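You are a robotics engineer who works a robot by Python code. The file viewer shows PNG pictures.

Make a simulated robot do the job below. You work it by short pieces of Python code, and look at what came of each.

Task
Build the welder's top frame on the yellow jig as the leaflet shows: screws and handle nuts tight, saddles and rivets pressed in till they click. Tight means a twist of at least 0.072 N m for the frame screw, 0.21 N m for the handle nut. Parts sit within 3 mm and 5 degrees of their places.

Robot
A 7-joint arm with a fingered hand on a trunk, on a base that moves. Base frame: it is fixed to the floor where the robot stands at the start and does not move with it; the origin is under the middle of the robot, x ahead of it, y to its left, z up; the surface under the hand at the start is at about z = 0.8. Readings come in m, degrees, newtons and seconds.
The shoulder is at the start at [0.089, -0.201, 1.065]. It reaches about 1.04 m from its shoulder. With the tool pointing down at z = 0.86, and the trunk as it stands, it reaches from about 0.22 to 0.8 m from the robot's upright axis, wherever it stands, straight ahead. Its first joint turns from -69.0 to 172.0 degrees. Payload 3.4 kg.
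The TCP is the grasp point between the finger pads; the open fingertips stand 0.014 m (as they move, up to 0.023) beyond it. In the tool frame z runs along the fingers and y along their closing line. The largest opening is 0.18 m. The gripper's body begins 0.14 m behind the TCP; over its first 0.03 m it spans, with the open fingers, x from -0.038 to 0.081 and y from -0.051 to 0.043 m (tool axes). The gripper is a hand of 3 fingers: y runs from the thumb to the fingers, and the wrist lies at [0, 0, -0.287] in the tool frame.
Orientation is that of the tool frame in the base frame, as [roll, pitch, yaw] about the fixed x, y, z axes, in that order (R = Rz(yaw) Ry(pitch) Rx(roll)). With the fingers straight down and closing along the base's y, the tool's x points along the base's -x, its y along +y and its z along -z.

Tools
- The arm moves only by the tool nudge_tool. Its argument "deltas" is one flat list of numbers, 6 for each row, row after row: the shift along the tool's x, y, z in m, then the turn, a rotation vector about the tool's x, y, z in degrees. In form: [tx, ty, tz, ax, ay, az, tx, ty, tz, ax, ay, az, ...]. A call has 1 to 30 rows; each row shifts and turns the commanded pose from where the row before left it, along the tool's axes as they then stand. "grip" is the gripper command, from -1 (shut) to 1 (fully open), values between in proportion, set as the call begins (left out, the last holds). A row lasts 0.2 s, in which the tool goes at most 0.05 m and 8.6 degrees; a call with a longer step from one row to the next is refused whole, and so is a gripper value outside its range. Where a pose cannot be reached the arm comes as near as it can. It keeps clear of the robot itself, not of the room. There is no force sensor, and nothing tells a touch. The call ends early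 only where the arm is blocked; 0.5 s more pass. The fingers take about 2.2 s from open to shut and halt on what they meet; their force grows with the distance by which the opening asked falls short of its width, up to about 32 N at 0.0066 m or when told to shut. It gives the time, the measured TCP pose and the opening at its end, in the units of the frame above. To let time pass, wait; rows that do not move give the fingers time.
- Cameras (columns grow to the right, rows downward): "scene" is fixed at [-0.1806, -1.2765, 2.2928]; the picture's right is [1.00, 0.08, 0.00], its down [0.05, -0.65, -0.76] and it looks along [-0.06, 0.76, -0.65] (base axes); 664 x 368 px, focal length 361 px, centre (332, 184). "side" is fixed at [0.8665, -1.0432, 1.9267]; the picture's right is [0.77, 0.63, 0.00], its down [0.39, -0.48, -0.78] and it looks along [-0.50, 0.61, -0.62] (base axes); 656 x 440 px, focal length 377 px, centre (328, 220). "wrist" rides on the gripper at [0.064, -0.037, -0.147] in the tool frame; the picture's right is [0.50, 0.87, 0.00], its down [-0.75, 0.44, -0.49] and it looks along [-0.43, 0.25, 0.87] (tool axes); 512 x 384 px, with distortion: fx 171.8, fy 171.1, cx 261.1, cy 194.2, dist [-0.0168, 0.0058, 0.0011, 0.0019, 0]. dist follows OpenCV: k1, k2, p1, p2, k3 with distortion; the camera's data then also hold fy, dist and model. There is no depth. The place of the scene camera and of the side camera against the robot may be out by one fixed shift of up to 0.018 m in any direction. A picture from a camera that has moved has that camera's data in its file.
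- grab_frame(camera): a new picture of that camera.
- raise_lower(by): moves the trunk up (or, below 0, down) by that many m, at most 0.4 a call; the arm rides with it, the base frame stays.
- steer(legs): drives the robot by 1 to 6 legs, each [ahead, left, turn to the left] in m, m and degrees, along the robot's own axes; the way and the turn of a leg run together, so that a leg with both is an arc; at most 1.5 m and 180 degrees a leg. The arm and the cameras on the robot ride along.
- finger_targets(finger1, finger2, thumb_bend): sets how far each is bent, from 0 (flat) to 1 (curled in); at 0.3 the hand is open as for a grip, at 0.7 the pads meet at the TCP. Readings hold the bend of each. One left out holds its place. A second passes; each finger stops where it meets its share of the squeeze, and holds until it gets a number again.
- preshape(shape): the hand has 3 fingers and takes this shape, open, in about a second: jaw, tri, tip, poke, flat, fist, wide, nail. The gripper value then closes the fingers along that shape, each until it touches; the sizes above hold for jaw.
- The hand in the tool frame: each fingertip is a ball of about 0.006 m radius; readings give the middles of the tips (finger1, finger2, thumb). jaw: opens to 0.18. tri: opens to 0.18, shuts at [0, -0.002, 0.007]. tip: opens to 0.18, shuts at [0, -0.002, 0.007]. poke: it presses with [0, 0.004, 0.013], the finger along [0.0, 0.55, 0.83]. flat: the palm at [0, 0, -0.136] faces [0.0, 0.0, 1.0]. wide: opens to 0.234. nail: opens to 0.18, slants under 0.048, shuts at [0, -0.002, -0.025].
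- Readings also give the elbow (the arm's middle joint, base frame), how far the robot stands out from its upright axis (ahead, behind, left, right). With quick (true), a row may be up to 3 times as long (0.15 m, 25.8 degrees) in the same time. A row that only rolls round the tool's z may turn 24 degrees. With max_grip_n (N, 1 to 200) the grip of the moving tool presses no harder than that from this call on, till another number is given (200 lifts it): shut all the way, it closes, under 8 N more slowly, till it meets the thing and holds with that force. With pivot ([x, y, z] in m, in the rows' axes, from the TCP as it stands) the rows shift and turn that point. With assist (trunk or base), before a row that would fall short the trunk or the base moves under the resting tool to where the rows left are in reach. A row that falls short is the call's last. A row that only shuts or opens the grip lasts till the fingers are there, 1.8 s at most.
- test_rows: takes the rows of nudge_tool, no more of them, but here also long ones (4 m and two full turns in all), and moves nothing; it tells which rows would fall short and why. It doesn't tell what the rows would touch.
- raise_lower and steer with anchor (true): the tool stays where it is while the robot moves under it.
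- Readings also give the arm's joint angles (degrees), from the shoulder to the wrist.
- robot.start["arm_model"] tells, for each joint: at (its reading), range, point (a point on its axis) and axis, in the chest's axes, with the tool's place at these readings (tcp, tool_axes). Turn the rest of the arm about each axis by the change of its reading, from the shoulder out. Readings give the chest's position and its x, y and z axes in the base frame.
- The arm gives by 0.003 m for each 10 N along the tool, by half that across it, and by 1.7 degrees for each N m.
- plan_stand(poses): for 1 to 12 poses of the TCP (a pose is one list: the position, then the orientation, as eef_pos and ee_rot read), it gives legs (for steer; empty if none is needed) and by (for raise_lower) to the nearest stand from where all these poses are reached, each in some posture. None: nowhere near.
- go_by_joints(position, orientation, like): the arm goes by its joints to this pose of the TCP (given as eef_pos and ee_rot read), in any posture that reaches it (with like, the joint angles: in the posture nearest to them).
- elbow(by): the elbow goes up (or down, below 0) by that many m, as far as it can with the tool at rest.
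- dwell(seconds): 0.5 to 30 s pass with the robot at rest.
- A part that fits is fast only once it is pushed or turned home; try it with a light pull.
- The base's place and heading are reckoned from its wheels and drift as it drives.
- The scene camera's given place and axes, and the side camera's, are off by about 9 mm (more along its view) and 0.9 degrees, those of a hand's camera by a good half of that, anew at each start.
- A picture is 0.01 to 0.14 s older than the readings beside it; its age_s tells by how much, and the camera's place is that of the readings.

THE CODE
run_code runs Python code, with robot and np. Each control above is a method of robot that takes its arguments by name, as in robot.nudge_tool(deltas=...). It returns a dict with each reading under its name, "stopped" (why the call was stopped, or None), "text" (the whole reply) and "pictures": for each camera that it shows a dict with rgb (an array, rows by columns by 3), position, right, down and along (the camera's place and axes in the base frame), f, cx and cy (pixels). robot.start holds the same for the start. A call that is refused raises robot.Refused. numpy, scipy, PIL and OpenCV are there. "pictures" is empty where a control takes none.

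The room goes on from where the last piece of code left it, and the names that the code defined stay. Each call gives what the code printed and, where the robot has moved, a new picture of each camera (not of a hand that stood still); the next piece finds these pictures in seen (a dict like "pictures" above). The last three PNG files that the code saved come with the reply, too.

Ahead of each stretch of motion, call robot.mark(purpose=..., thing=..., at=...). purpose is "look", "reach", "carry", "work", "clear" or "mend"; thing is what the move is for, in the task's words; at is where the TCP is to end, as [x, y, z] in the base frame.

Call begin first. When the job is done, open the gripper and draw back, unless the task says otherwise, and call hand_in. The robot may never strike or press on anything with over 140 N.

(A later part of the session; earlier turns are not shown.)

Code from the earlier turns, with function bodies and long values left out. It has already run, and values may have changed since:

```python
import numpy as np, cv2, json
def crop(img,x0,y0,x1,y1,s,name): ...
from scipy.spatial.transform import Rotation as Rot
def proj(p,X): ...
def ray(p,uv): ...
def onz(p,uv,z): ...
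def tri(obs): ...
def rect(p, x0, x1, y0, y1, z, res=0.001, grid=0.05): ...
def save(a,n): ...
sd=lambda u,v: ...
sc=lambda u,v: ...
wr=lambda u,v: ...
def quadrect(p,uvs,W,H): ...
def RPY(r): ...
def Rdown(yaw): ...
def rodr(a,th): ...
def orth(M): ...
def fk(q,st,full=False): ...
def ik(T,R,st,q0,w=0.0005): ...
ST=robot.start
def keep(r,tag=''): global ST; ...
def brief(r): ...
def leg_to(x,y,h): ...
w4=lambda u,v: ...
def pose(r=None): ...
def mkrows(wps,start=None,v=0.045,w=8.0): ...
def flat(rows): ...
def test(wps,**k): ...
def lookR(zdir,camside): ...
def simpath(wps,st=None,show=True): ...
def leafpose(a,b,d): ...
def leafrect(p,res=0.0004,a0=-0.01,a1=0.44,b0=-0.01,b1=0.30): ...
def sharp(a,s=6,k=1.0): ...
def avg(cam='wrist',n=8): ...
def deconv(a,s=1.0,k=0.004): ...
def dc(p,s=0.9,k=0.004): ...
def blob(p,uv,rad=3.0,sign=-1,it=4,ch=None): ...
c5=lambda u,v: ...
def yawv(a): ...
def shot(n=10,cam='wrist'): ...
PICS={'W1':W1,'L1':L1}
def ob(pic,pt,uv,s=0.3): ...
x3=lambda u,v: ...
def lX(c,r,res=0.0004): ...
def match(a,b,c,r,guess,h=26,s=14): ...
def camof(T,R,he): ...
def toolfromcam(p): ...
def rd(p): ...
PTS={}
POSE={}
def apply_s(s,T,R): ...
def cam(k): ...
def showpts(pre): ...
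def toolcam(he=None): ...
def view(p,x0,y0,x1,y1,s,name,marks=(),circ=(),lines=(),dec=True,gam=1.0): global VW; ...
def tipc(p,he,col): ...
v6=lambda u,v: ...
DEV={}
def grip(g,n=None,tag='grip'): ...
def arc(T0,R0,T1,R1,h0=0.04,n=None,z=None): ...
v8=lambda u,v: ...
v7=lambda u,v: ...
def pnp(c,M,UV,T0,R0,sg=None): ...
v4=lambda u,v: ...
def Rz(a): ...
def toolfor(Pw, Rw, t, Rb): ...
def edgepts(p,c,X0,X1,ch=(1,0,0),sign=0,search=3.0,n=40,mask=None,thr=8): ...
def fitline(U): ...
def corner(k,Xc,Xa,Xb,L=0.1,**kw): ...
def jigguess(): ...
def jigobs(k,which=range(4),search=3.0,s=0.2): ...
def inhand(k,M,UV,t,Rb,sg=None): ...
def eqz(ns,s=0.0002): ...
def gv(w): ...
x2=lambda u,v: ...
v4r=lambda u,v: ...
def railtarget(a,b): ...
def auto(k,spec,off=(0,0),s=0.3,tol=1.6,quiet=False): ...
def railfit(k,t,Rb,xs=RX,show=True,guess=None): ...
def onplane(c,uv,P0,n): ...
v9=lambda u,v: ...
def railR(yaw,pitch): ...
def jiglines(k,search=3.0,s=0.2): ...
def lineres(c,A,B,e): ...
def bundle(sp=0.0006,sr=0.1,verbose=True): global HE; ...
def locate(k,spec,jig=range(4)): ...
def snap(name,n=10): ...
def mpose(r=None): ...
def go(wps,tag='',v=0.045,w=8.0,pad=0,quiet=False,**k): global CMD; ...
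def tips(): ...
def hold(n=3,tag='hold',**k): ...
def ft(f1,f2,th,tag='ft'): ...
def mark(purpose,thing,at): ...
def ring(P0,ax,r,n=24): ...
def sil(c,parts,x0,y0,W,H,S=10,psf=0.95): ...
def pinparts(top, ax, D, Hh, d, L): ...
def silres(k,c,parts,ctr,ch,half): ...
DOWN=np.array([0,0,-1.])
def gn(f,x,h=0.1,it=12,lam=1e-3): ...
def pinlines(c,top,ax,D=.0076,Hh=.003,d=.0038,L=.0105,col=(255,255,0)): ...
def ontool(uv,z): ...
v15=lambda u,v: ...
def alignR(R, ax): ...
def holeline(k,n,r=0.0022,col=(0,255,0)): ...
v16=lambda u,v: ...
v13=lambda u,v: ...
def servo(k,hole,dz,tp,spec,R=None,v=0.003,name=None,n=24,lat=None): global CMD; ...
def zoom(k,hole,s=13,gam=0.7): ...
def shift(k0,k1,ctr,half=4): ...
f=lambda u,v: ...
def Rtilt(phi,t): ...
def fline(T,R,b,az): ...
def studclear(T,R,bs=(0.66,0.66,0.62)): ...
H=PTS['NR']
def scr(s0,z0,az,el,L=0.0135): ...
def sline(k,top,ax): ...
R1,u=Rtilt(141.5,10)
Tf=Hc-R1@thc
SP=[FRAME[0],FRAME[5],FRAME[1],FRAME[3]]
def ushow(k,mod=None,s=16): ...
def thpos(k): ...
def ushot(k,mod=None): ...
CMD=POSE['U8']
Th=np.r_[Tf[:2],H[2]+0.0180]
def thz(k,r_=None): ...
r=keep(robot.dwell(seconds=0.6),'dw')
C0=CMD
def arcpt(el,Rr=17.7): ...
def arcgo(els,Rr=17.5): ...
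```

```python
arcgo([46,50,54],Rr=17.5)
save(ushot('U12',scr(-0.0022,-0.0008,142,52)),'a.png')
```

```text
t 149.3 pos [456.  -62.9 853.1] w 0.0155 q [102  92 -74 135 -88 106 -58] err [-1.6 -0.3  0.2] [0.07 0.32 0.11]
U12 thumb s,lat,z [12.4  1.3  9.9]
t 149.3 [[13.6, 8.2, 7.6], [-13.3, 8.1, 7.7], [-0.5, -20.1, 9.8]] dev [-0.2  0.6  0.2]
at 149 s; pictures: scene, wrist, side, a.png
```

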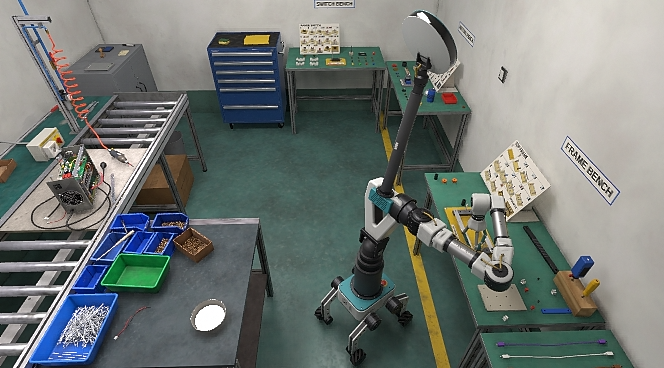

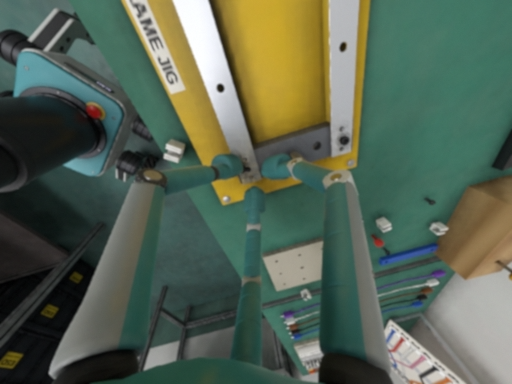

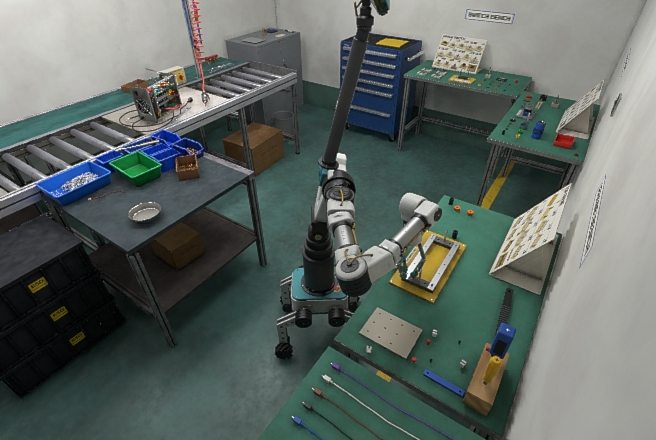

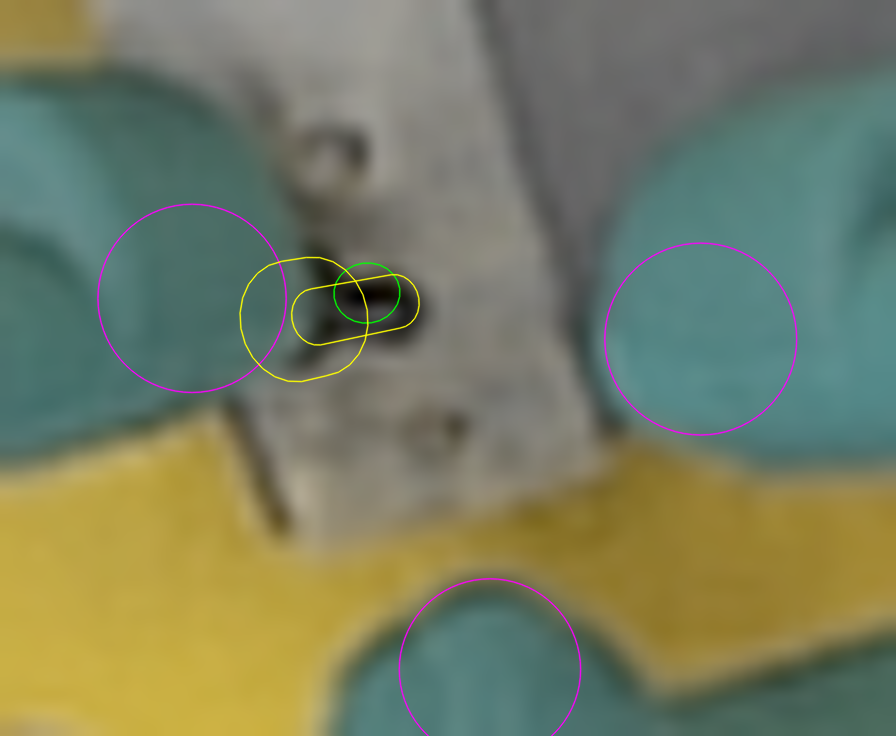

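```python
arcgo([54],Rr=18.6)
save(ushot('U13',scr(-0.0022,-0.0008,142,45)),'a.png')
```

```text
t 150.0 pos [456.2 -63.2 855.4] w 0.0162 q [102  92 -73 134 -88 106 -58] err [-1.  -1.   1.6] [0.08 0.32 0.11]
U13 thumb s,lat,z [11.6  1.  11.1]
t 150.0 [[13.6, 8.2, 7.6], [-13.3, 8.1, 7.7], [-0.5, -20.1, 9.8]] dev [-0.2  0.7 -0.7]
at 150 s; pictures: scene, wrist, side, a.png
```

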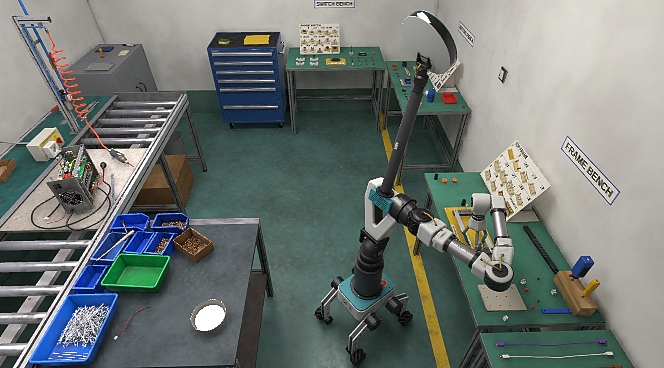

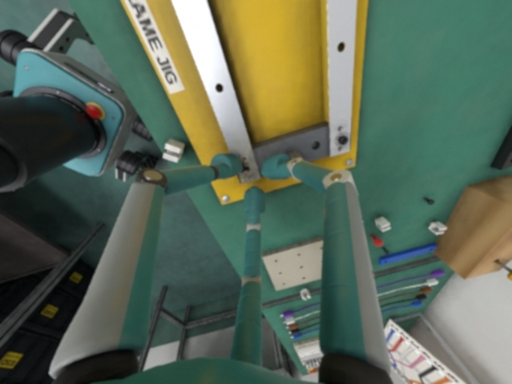

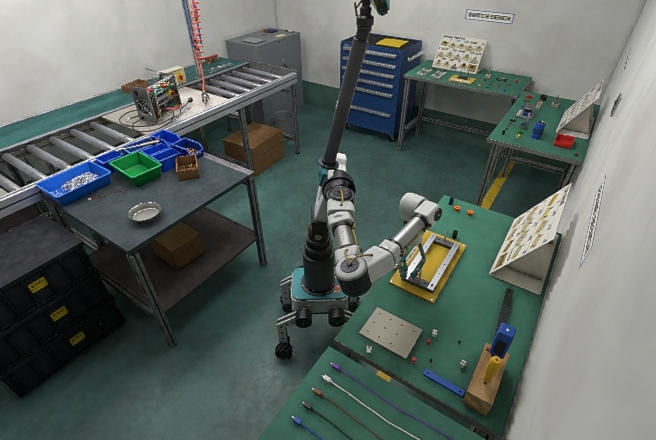

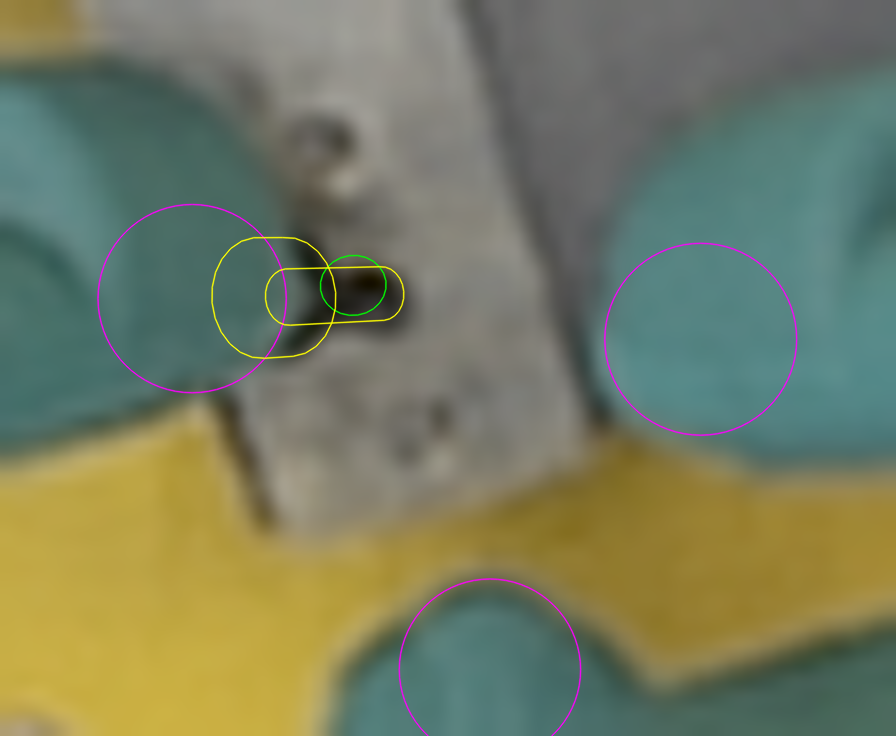

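```python
def arcstep(e0,r0,e1,r1,n=3):
    Cs=CMD[0]; w=[]
    for f_ in np.arange(1,n+1)/n:
        d=(arcpt(e0+(e1-e0)*f_,r0+(r1-r0)*f_)-arcpt(e0,r0))*1e-3; w.append((Cs+u*d[0]+[0,0,d[1]],R1,0.001))
    go(w,'arc')
def ballpol(k):
    P=thpos(k); s_,z_=P@u*1e3+2,P[2]*1e3+.5; print('radius %.1f el %.0f'%(np.hypot(s_,z_),np.degrees(np.arctan2(z_,s_))))
arcstep(40,17.9,52,18.3)
save(ushot('U14',scr(-0.0018,-0.001,142,56)),'a.png'); ballpol('U14')
```

```text
t 151.6 pos [459.3 -62.5 856.9] w 0.0169 q [102  92 -73 134 -87 107 -58] err [0.2 1.2 0.1] [0.08 0.31 0.11]
U14 thumb s,lat,z [ 9.6  0.4 13.8]
t 151.6 [[13.6, 8.2, 7.6], [-13.3, 8.1, 7.7], [-0.4, -19.5, 10.0]] dev [-0.4  0.4  0.1]
U14 thumb s,lat,z [ 9.6  0.4 13.8]
radius 18.4 el 51
at 152 s; pictures: scene, wrist, side, a.png
```

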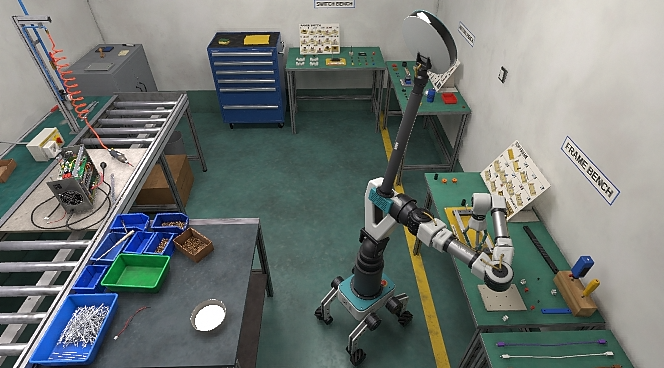

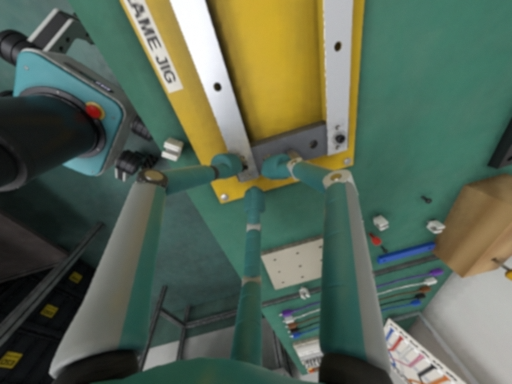

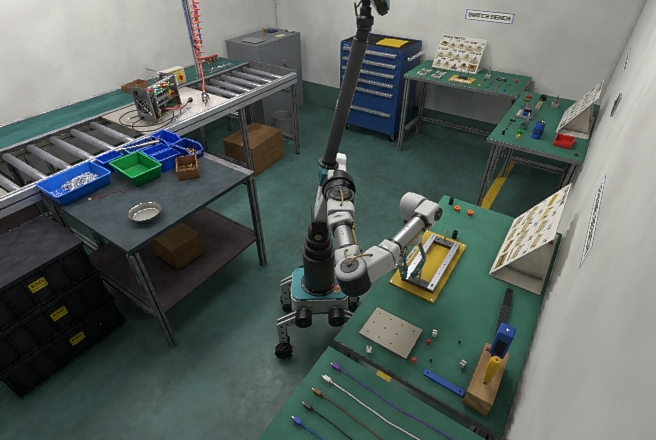

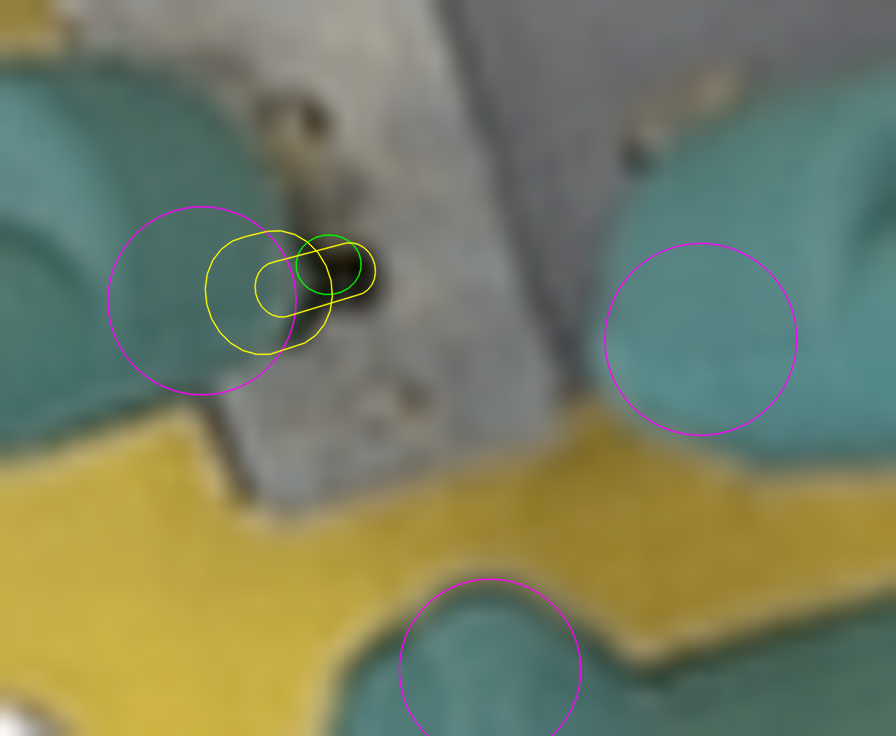

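```python
arcstep(51,18.4,63,17.9)
save(ushot('U15',scr(-0.0015,-0.0015,142,68)),'a.png'); ballpol('U15')
```

```text
t 153.1 pos [461.1 -63.6 857.4] w 0.0146 q [102  92 -73 134 -87 107 -59] err [-0.7  2.3 -1. ] [0.22 0.33 0.21]
U15 thumb s,lat,z [ 7.1 -0.6 15.8]
t 153.1 [[12.3, 5.9, 6.5], [-13.3, 8.1, 7.7], [0.5, -19.5, 10.0]] dev [-0.4 -0.4  0.6]
U15 thumb s,lat,z [ 7.1 -0.6 15.8]
radius 18.7 el 61
at 154 s; pictures: scene, wrist, side, a.png
```

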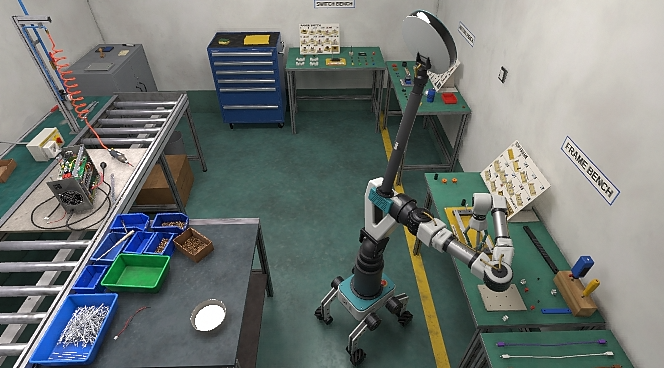

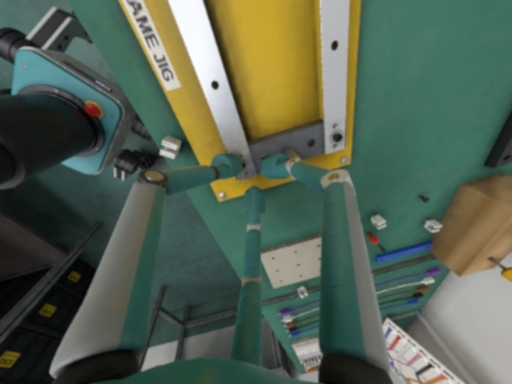

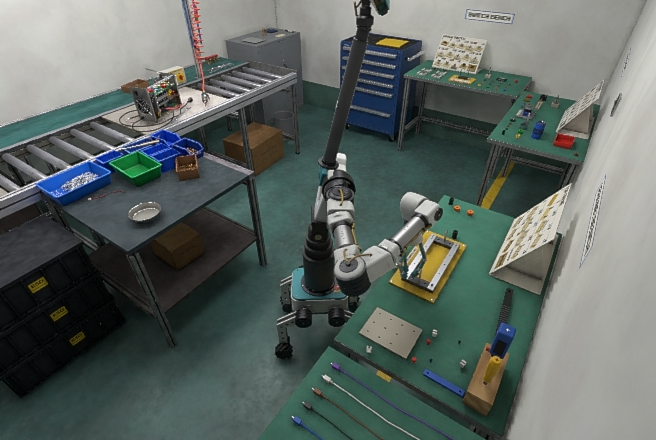

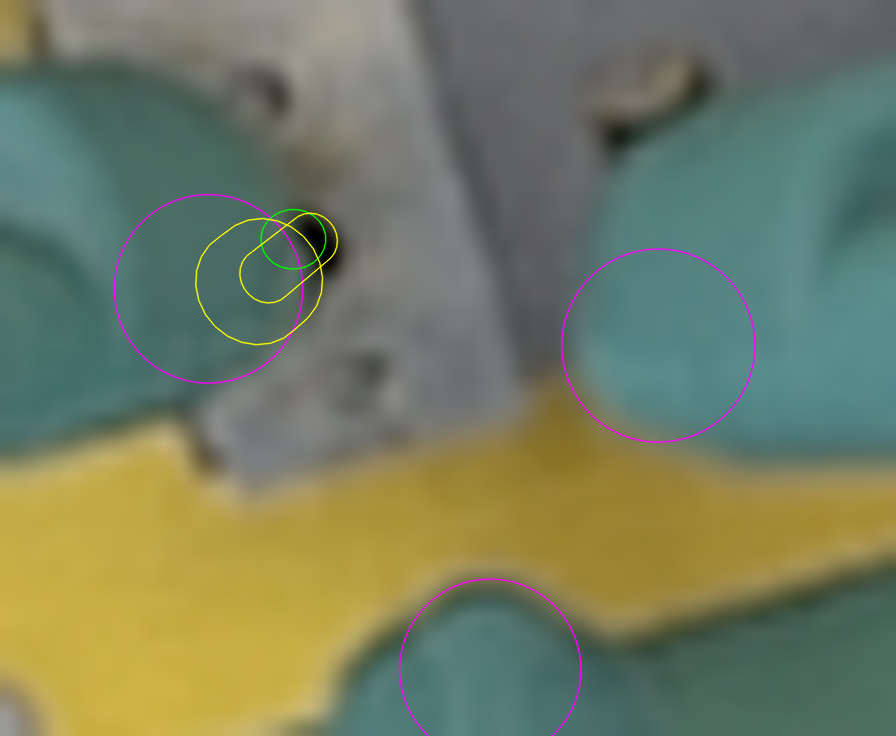

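```python
print(studclear(*POSE['U15']),studclear(*POSE['U14']))
r=keep(robot.finger_targets(finger1=0.71),'f1'); print(r['bend'],tips())
save(ushot('U16',scr(-0.003,-0.001,142,60)),'a.png'); ballpol('U16')
view(PICS['U16'],230,130,380,230,6,'b.png',gam=.7)
```

```text
[[np.float64(13.2), np.float64(52.3), np.float64(60.8)], [np.float64(261.3), np.float64(300.8), np.float64(251.3)]] [[np.float64(15.3), np.float64(53.4), np.float64(62.8)], [np.float64(259.5), np.float64(299.5), np.float64(250.2)]]
[0.67, 0.66, 0.67] [[11.6, 5.9, 7.7], [-13.3, 8.1, 7.7], [-0.3, -20.6, 10.3]]
U16 thumb s,lat,z [ 7.  -0.1 15.7]
t 154.9 [[11.6, 5.9, 7.7], [-13.3, 8.1, 7.7], [-0.3, -20.6, 10.3]] dev [-0.9 -0.6  0.1]
U16 thumb s,lat,z [ 7.  -0.1 15.7]
radius 18.5 el 61
at 155 s; pictures: scene, wrist, side, a.png, b.png
```

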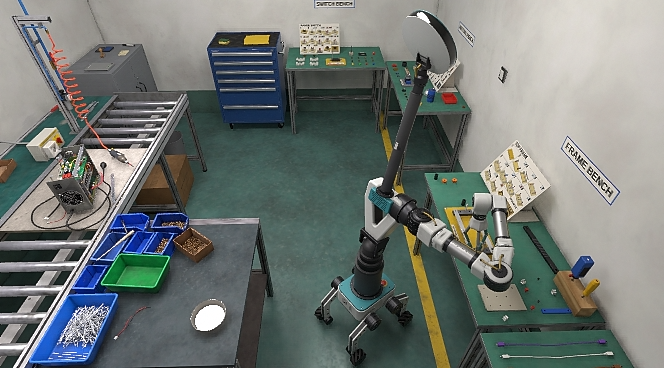

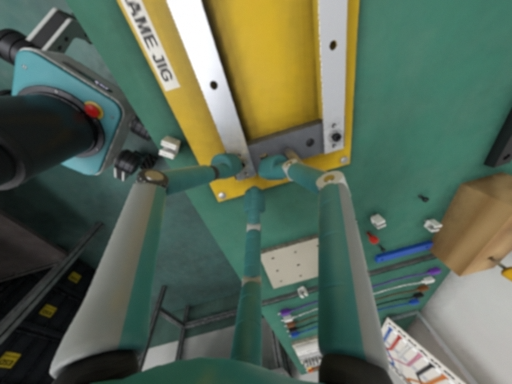

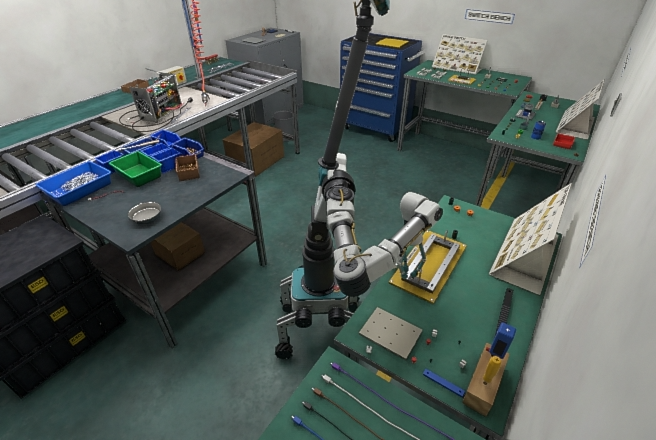

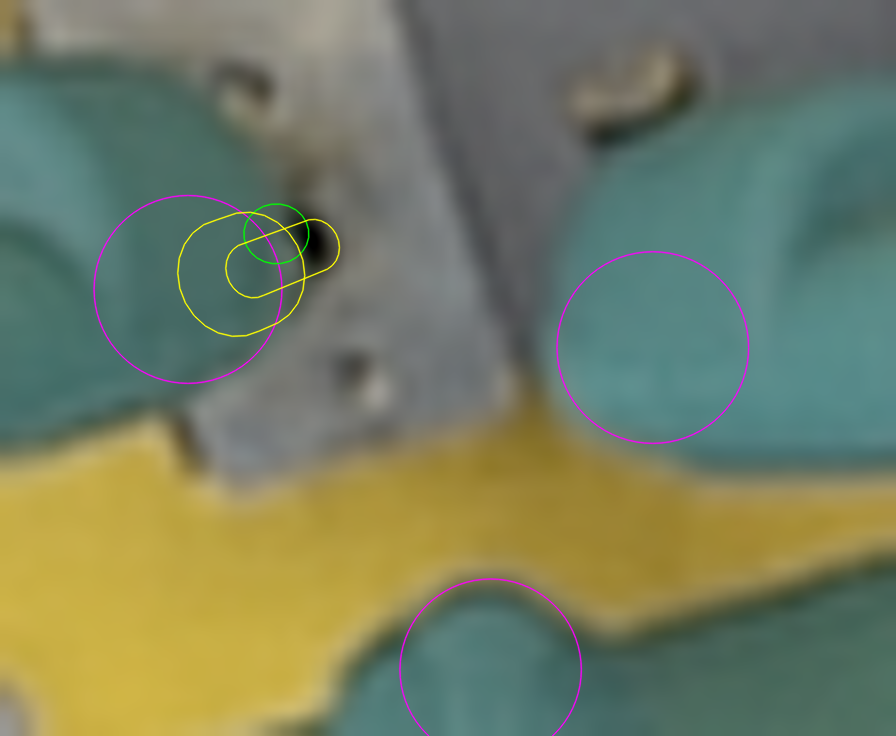

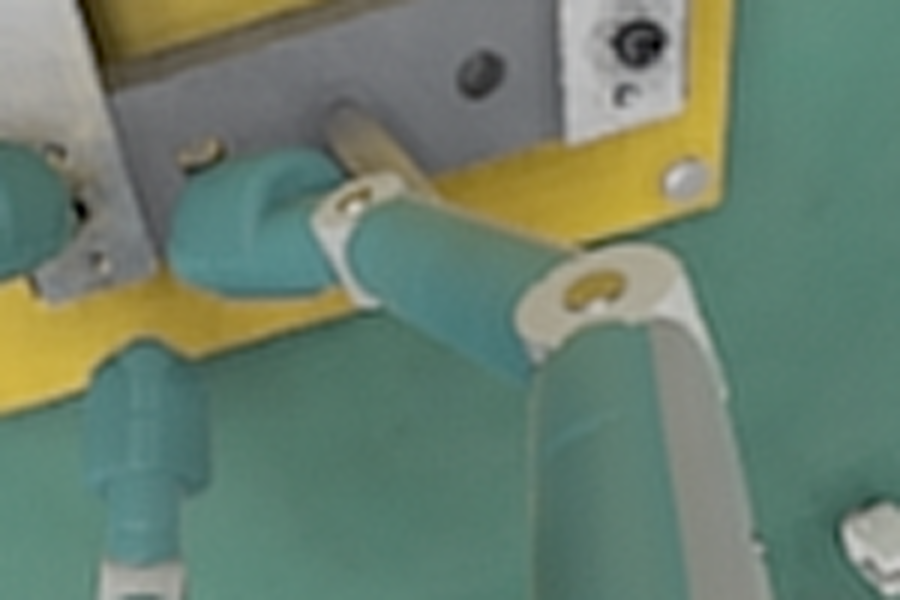

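```python
for k in ('U3','U10','U12','U14','U16'):
    c=cam(k); s_=k+' '
    for n in ('Nr','Fr','Nm','Fm'):
        uv=proj(c,PTS[n])
        if 8<uv[1]<376:
            b_=blob(PICS[k],uv,4.5,-1,ch=[0,0,1]); s_+='%s %s '%(n,np.round((onz(c,b_,PTS[n][2])-PTS[n])[:2]*1e3,1))
    uv=proj(c,PTS['FR']+[0,0,0.007]); b_=blob(PICS[k],uv,5.5,-1); s_+='FRscrew %s'%np.round((onz(c,b_,PTS['FR'][2]+0.007)-PTS['FR'])[:2]*1e3,1)
    print(s_,np.round(DEV[k][:3]*1e3,1),np.round(np.degrees(DEV[k][3:]),2))
ims=[]
for k in ('U3','U16'):
    c=cam(k); ims.append(rect(c,0.42,0.60,-0.10,0.04,0.829,res=0.00028,grid=0.02))
save(np.hstack(ims),'a.png')
```

```text
U3 Nr [-0.2  0.1] Fr [-0. -0.] FRscrew [-1.1  1.2] [ 0.1 -0.6 -0.1] [ 0.02  0.03 -0.  ]
U10 Nr [ 0.3 -0.5] Fr [0.  0.3] FRscrew [-1.3  1.3] [ 0.6 -0.1 -0.8] [-0.03 -0.03 -0.06]
U12 Nr [ 0.4 -1. ] Fr [ 0. -0.] FRscrew [-1.2  1.1] [-0.1  0.6  0.2] [ 0.07 -0.01  0.  ]
U14 Nr [ 0.4 -0.6] Fr [0.  0.2] FRscrew [-1.   1.2] [-0.3  0.4  0.1] [ 0.01 -0.06 -0.06]
U16 Nr [ 0.4 -0.9] Fr [ 0.1 -0. ] FRscrew [-0.8  1. ] [-0.9 -0.6  0.1] [-0.01 -0.02  0.01]
at 155 s; pictures: a.png
```

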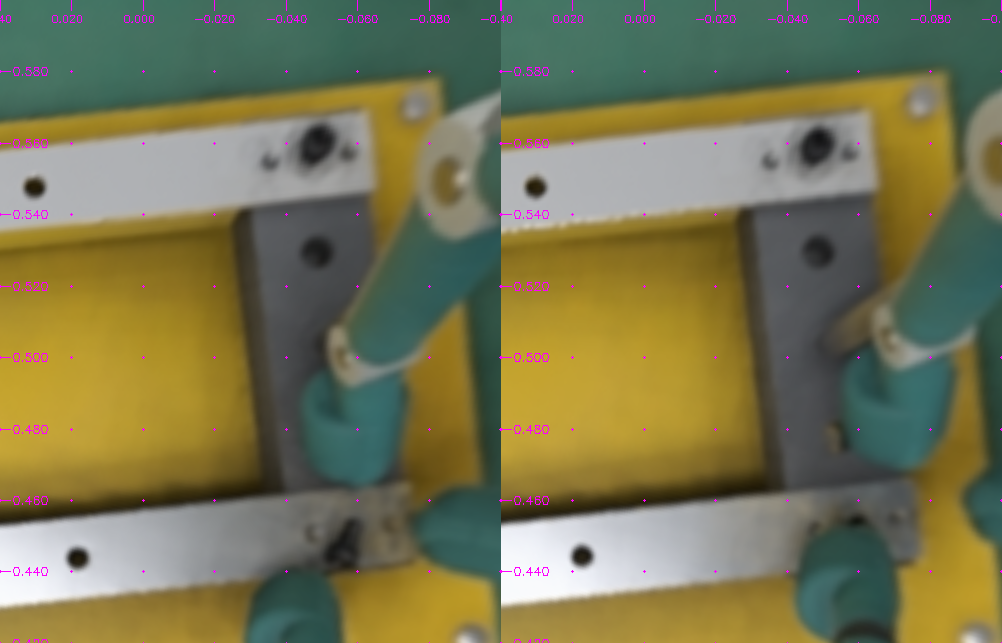

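```python
tb=np.array([0,-0.020,0.010])
B0=CMD[0]+CMD[1]@tb; w=[]
for f_ in np.arange(1,6)/5:
    Rn=Rz(min(1,f_*1.7)*9)@R1; w.append((B0-u*0.0046*f_+[0,0,0.0001*f_]-Rn@tb,Rn,0.002))
print(studclear(*w[-1][:2],bs=(0.67,.66,.64)))
go(w,'arc')
save(ushot('U17',scr(-0.0015,-0.002,142,80)),'a.png'); ballpol('U17')
```

```text
[[np.float64(12.4), np.float64(46.1), np.float64(52.4)], [np.float64(257.4), np.float64(302.5), np.float64(262.6)]]
t 156.7 pos [465.3 -65.  860.6] w 0.0164 q [102  94 -72 134 -88 106 -70] err [-1.6  1.3  2.1] [ 0.2   0.2  -0.19]
U17 thumb s,lat,z [ 6.7  0.5 14. ]
t 156.7 [[5.3, 5.8, 8.1], [-13.3, 8.1, 7.7], [0.0, -25.2, 12.1]] dev [-0.3 -0.6  0.4]
U17 thumb s,lat,z [ 6.7  0.5 14. ]
radius 17.0 el 59
at 157 s; pictures: scene, wrist, side, a.png
```

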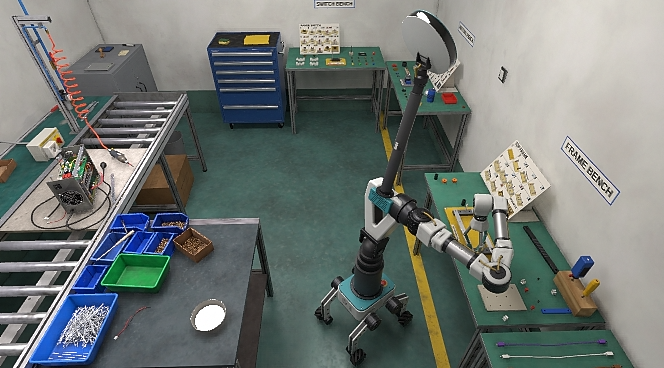

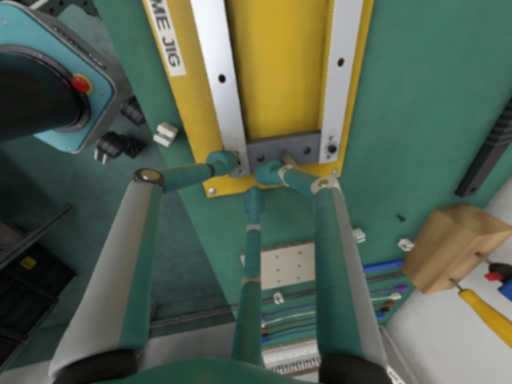

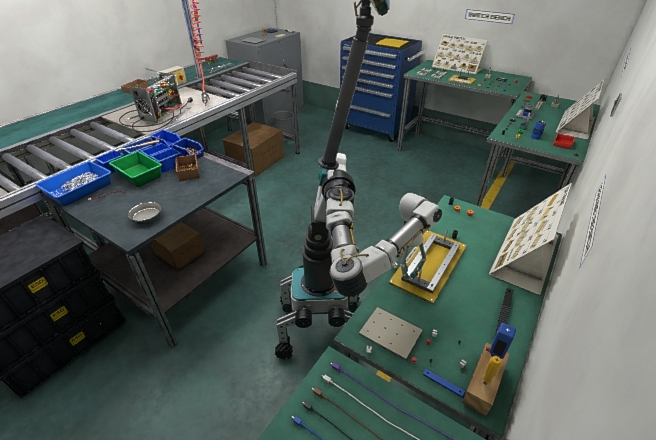

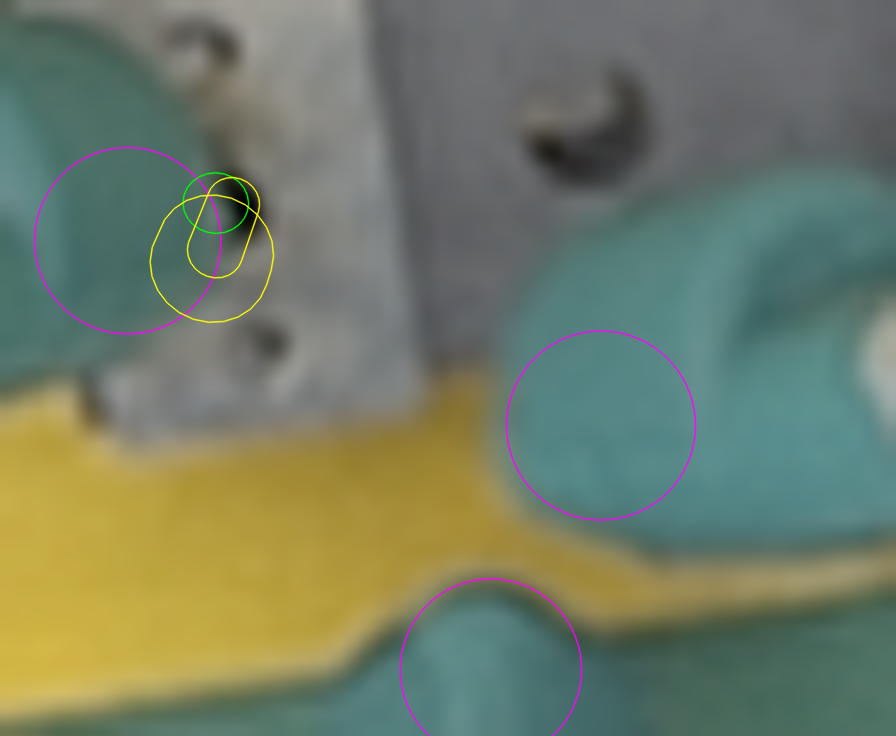

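```python
c=cam('U17'); T,R=POSE['U17']
S=np.linspace(PTS['Cstud'],PTS['Cstud']*[1,1,0]+[0,0,.828],10)
print('stud in tool',np.round((S[[0,3,6,9]]-T)@R*1e3,1))
view(PICS['U17'],230,130,380,230,6.5,'b.png',gam=.7,lines=[(proj(c,S),(255,0,0)),(proj(c,fline(T,R,0.70,30)),(255,255,0))])
print(ST['bend'])
p=avg('side',8); uv=proj(p,PTS['Cstud']); print(uv); crop(p['rgb'],int(uv[0])-40,int(uv[1])-35,int(uv[0])+40,int(uv[1])+35,10,'c.png')
p=avg('scene',8); uv=proj(p,PTS['Cstud']); print(uv); crop(p['rgb'],int(uv[0])-30,int(uv[1])-25,int(uv[0])+30,int(uv[1])+25,12,'a.png')
```

```text
stud in tool [[ 29.8  30.5 -24.6]
 [ 29.8  27.   -4.3]
 [ 29.8  23.5  16. ]
 [ 29.8  20.   36.3]]
[0.69, 0.66, 0.66]
[419.82134863 271.22528445]
[488.23399791 245.69716569]
at 157 s; pictures: b.png, c.png, a.png
```

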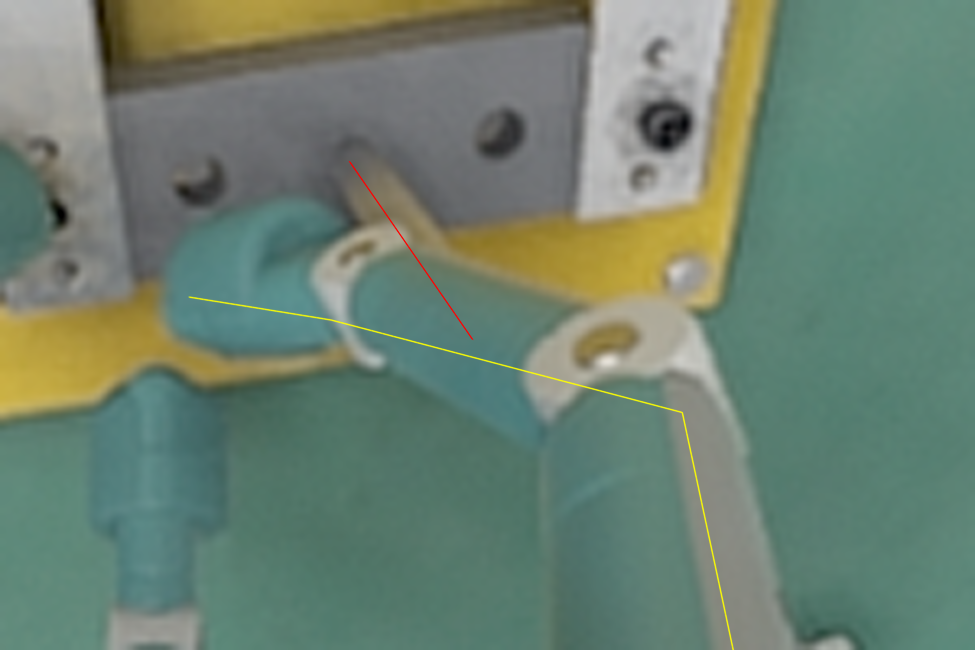

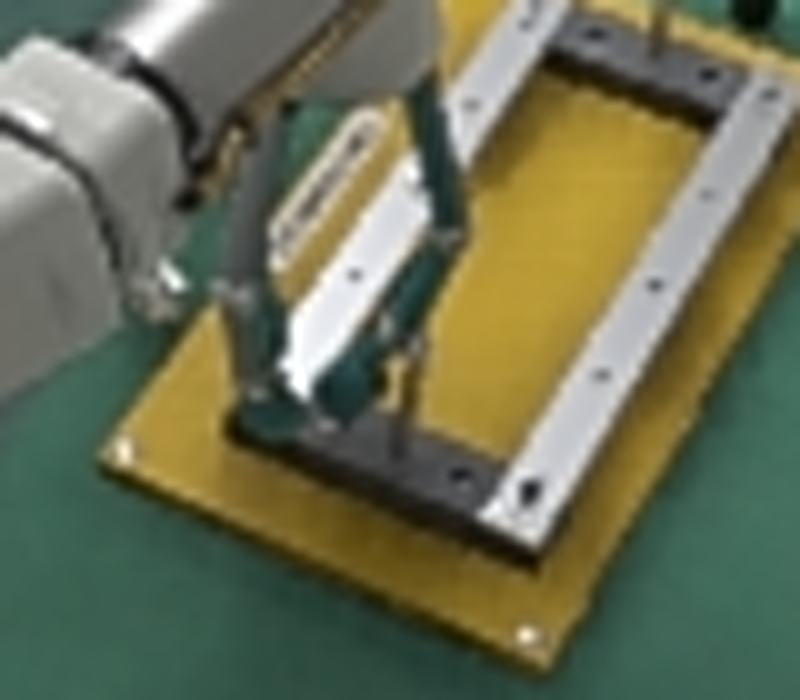

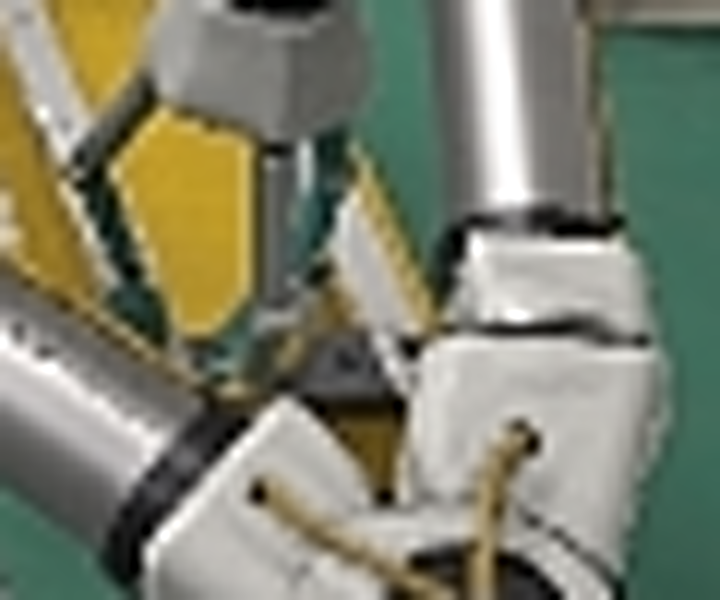

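```python
tb=np.array([0,-0.025,0.012])
B0=CMD[0]+CMD[1]@tb; Rs=CMD[1]; w=[]; vv=np.cross([0,0,1],u)
for f_,dz,ds in ((0.15,1.2,0.2),(0.4,1.8,1.0),(0.7,2.3,2.0),(1,2.7,3.2)):
    Rn=Rot.from_rotvec(vv*np.radians(8*f_)).as_matrix()@Rs; w.append((B0-u*ds*1e-3+[0,0,dz*1e-3]-Rn@tb,Rn,0.002,1.5))
print(studclear(*w[-1][:2],bs=(0.69,.66,.64)))
go(w,'arc')
def ushot(k,mod=None):
    snap(k,24); auto(k,SP[:1]+SP[2:3],quiet=True); jiglines(k); bundle(verbose=False); print('t',ST['time'],tips(),'dev',np.round(DEV[k][:3]*1e3,1),'pose-cmd',np.round((POSE[k][0]-CMD[0])*1e3,1))
    return view(PICS[k],216,145,272,191,16,None,gam=.7,lines=holeline(k,'NR')+(sline(k,*mod) if mod else []),circ=tipc(PICS[k],None,(255,0,255)))
save(ushot('U18',scr(-0.0015,-0.002,142,75)),'a.png'); ballpol('U18')
```

```text
[[np.float64(18.5), np.float64(45.8), np.float64(50.7)], [np.float64(252.5), np.float64(303.4), np.float64(259.4)]]
t 159.0 pos [468.2 -66.9 864.4] w 0.0143 q [102  88 -71 138 -92 112 -62] err [ 0.7 -0.1  0.3] [ 0.   -0.03 -0.2 ]
t 159.0 [[-0.7, 7.0, 7.2], [-13.3, 8.1, 7.7], [0.5, -22.9, 11.1]] dev [-0.2 -0.5 -0.1] pose-cmd [ 0.4 -0.7  0.1]
U18 thumb s,lat,z [-0.1  0.1 16.5]
radius 17.1 el 84
at 159 s; pictures: scene, wrist, side, a.png
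```

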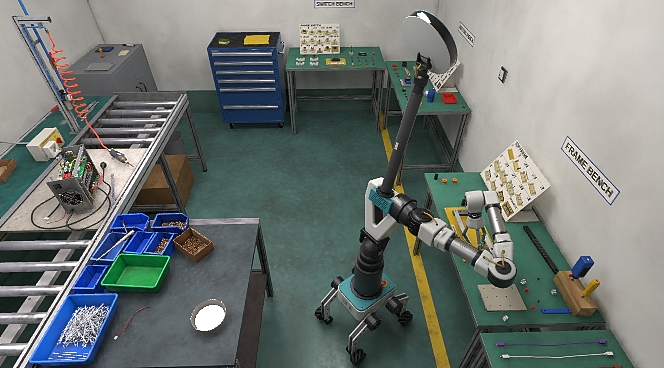

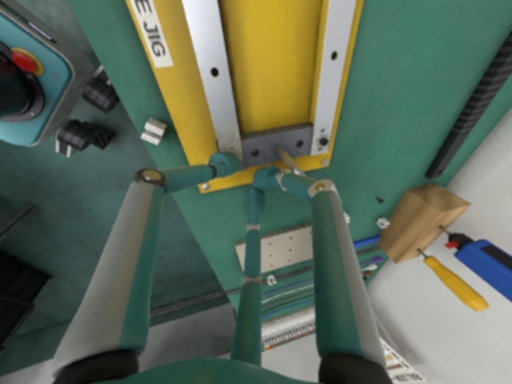

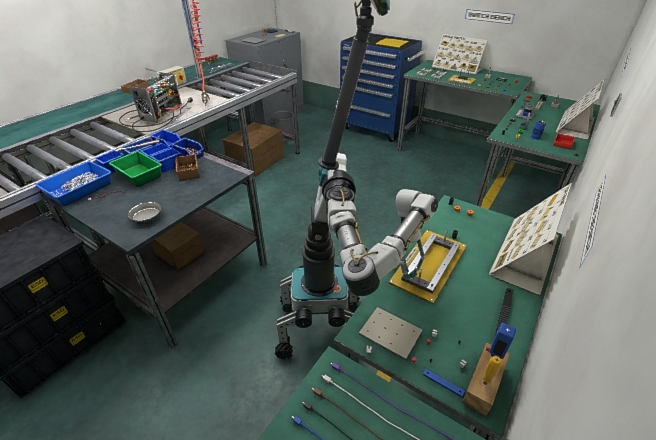

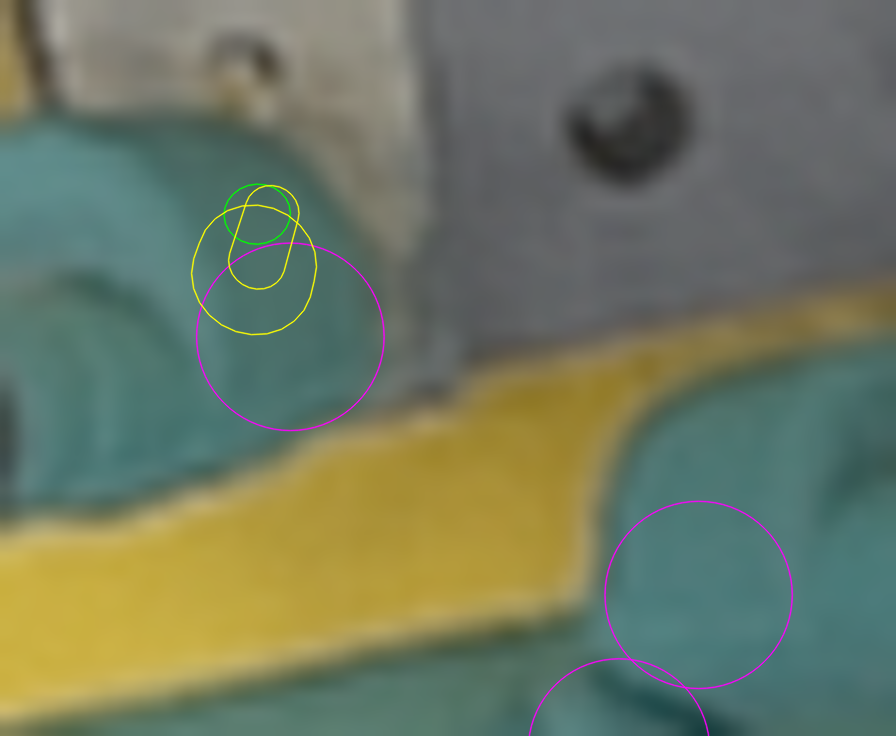

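```python
T0,R0=POSE['U18']; CMD=(T0,R0)
Th=H+[0,0,0.021]-R1@np.array([0,-0.0032,0.0075])
mark('mend','frame screw',Th)
go([(T0+[0,0,0.004],R0,0.002),(Th+[0,0,0.001],R1,0.006,4)],'back')
save(ushot('U19'),'a.png'); ballpol('U19')
```

```text
t 160.5 pos [452.9 -57.5 858.6] w 0.0142 q [101  90 -71 135 -87 108 -56] err [-0.5  1.7 -1.5] [-0.15 -0.16  0.11]
t 160.5 [[-0.7, 7.0, 7.2], [-13.3, 8.1, 7.7], [0.5, -22.9, 11.1]] dev [ 0.3 -0.5  0.8] pose-cmd [0.1 1.  0. ]
U19 thumb s,lat,z [19.3 -1.2 15. ]
radius 26.3 el 36
at 161 s; pictures: scene, wrist, side, a.png
```

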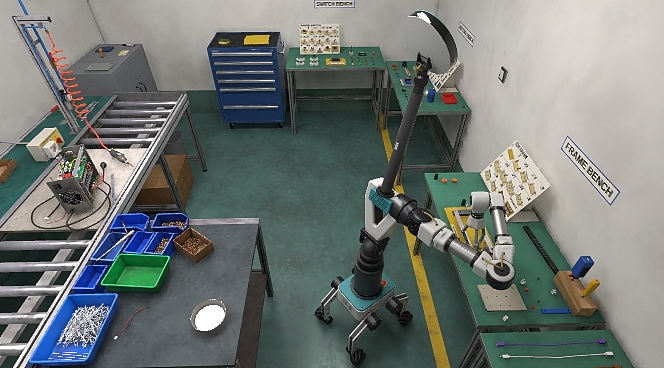

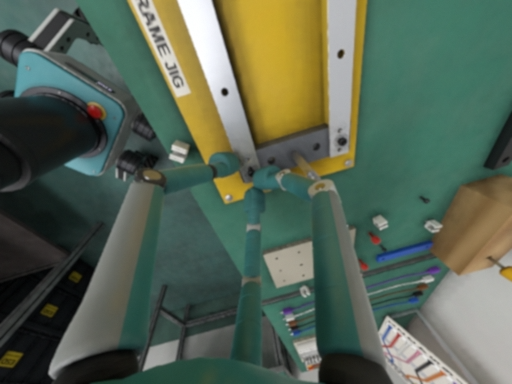

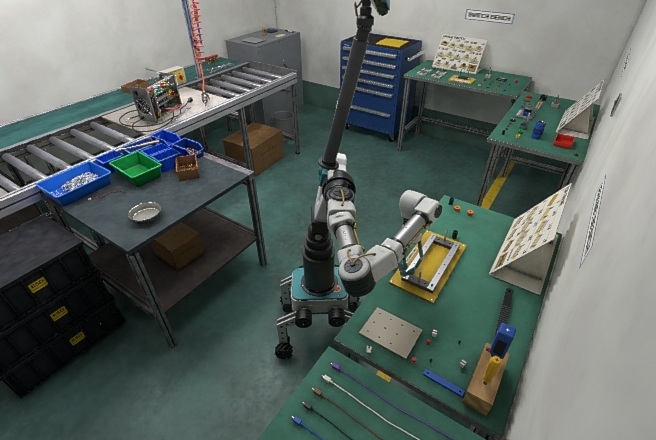

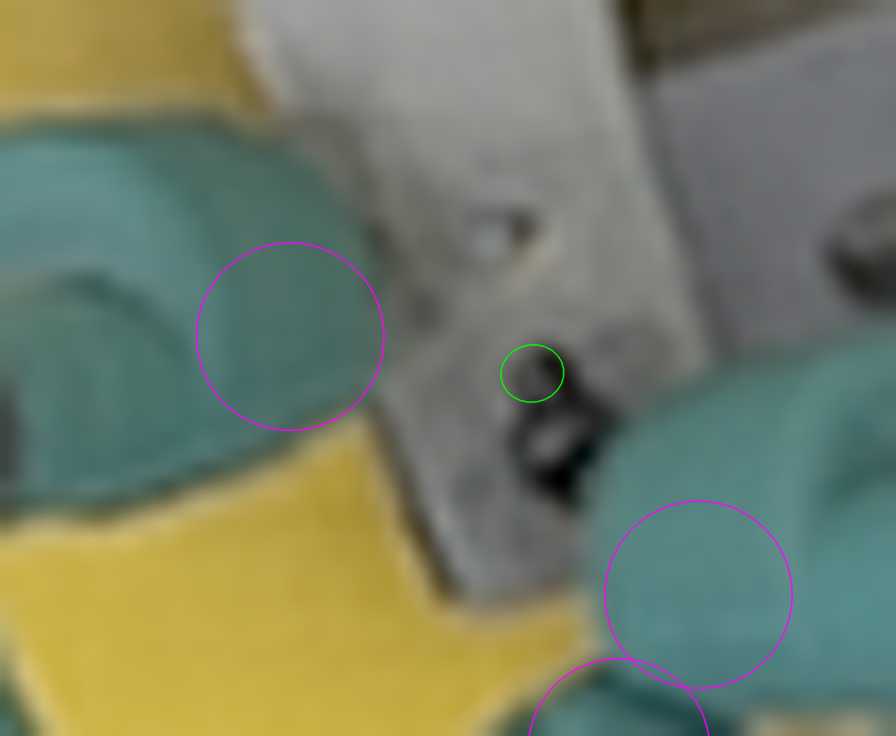

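```python
c=cam('U19'); uv=VW(563,441)
Hn=H+[0.0005,-0.0009,0]
for z in (5,7,9,11): print(z,np.round((onz(c,uv,H[2]+z*1e-3)-Hn)*1e3,1))
ims=[]
for dep,dx,dy in ((2.3,0,0),(5.7,0,0)):
    tp2=Hn+[dx*1e-3,dy*1e-3,(13.5-dep)*1e-3]
    ims.append(view(PICS['U19'],238,158,264,184,18,None,gam=.7,lines=sline('U19',tp2,DOWN)))
save(np.hstack(ims),'a.png')
c=cam('U19'); uvF=blob(PICS['U19'],proj(c,PTS['FR']+[0,0,0.007]),5.5,-1); X,e=tri([(c,uvF),(cam('T9'),np.array([250.35,176.36]))]); print('FR head',np.round((X-PTS['FR'])*1e3,1),e)
```

```text
5 [ 0.7 -2.2  5. ]
7 [ 0.6 -1.2  7. ]
9 [ 0.6 -0.1  9. ]
11 [ 0.6  0.9 11. ]
FR head [0.1 0.7 5.5] [array([ 0.1, -0.1]), array([ 0.2, -0. ])]
at 161 s; pictures: a.png
```

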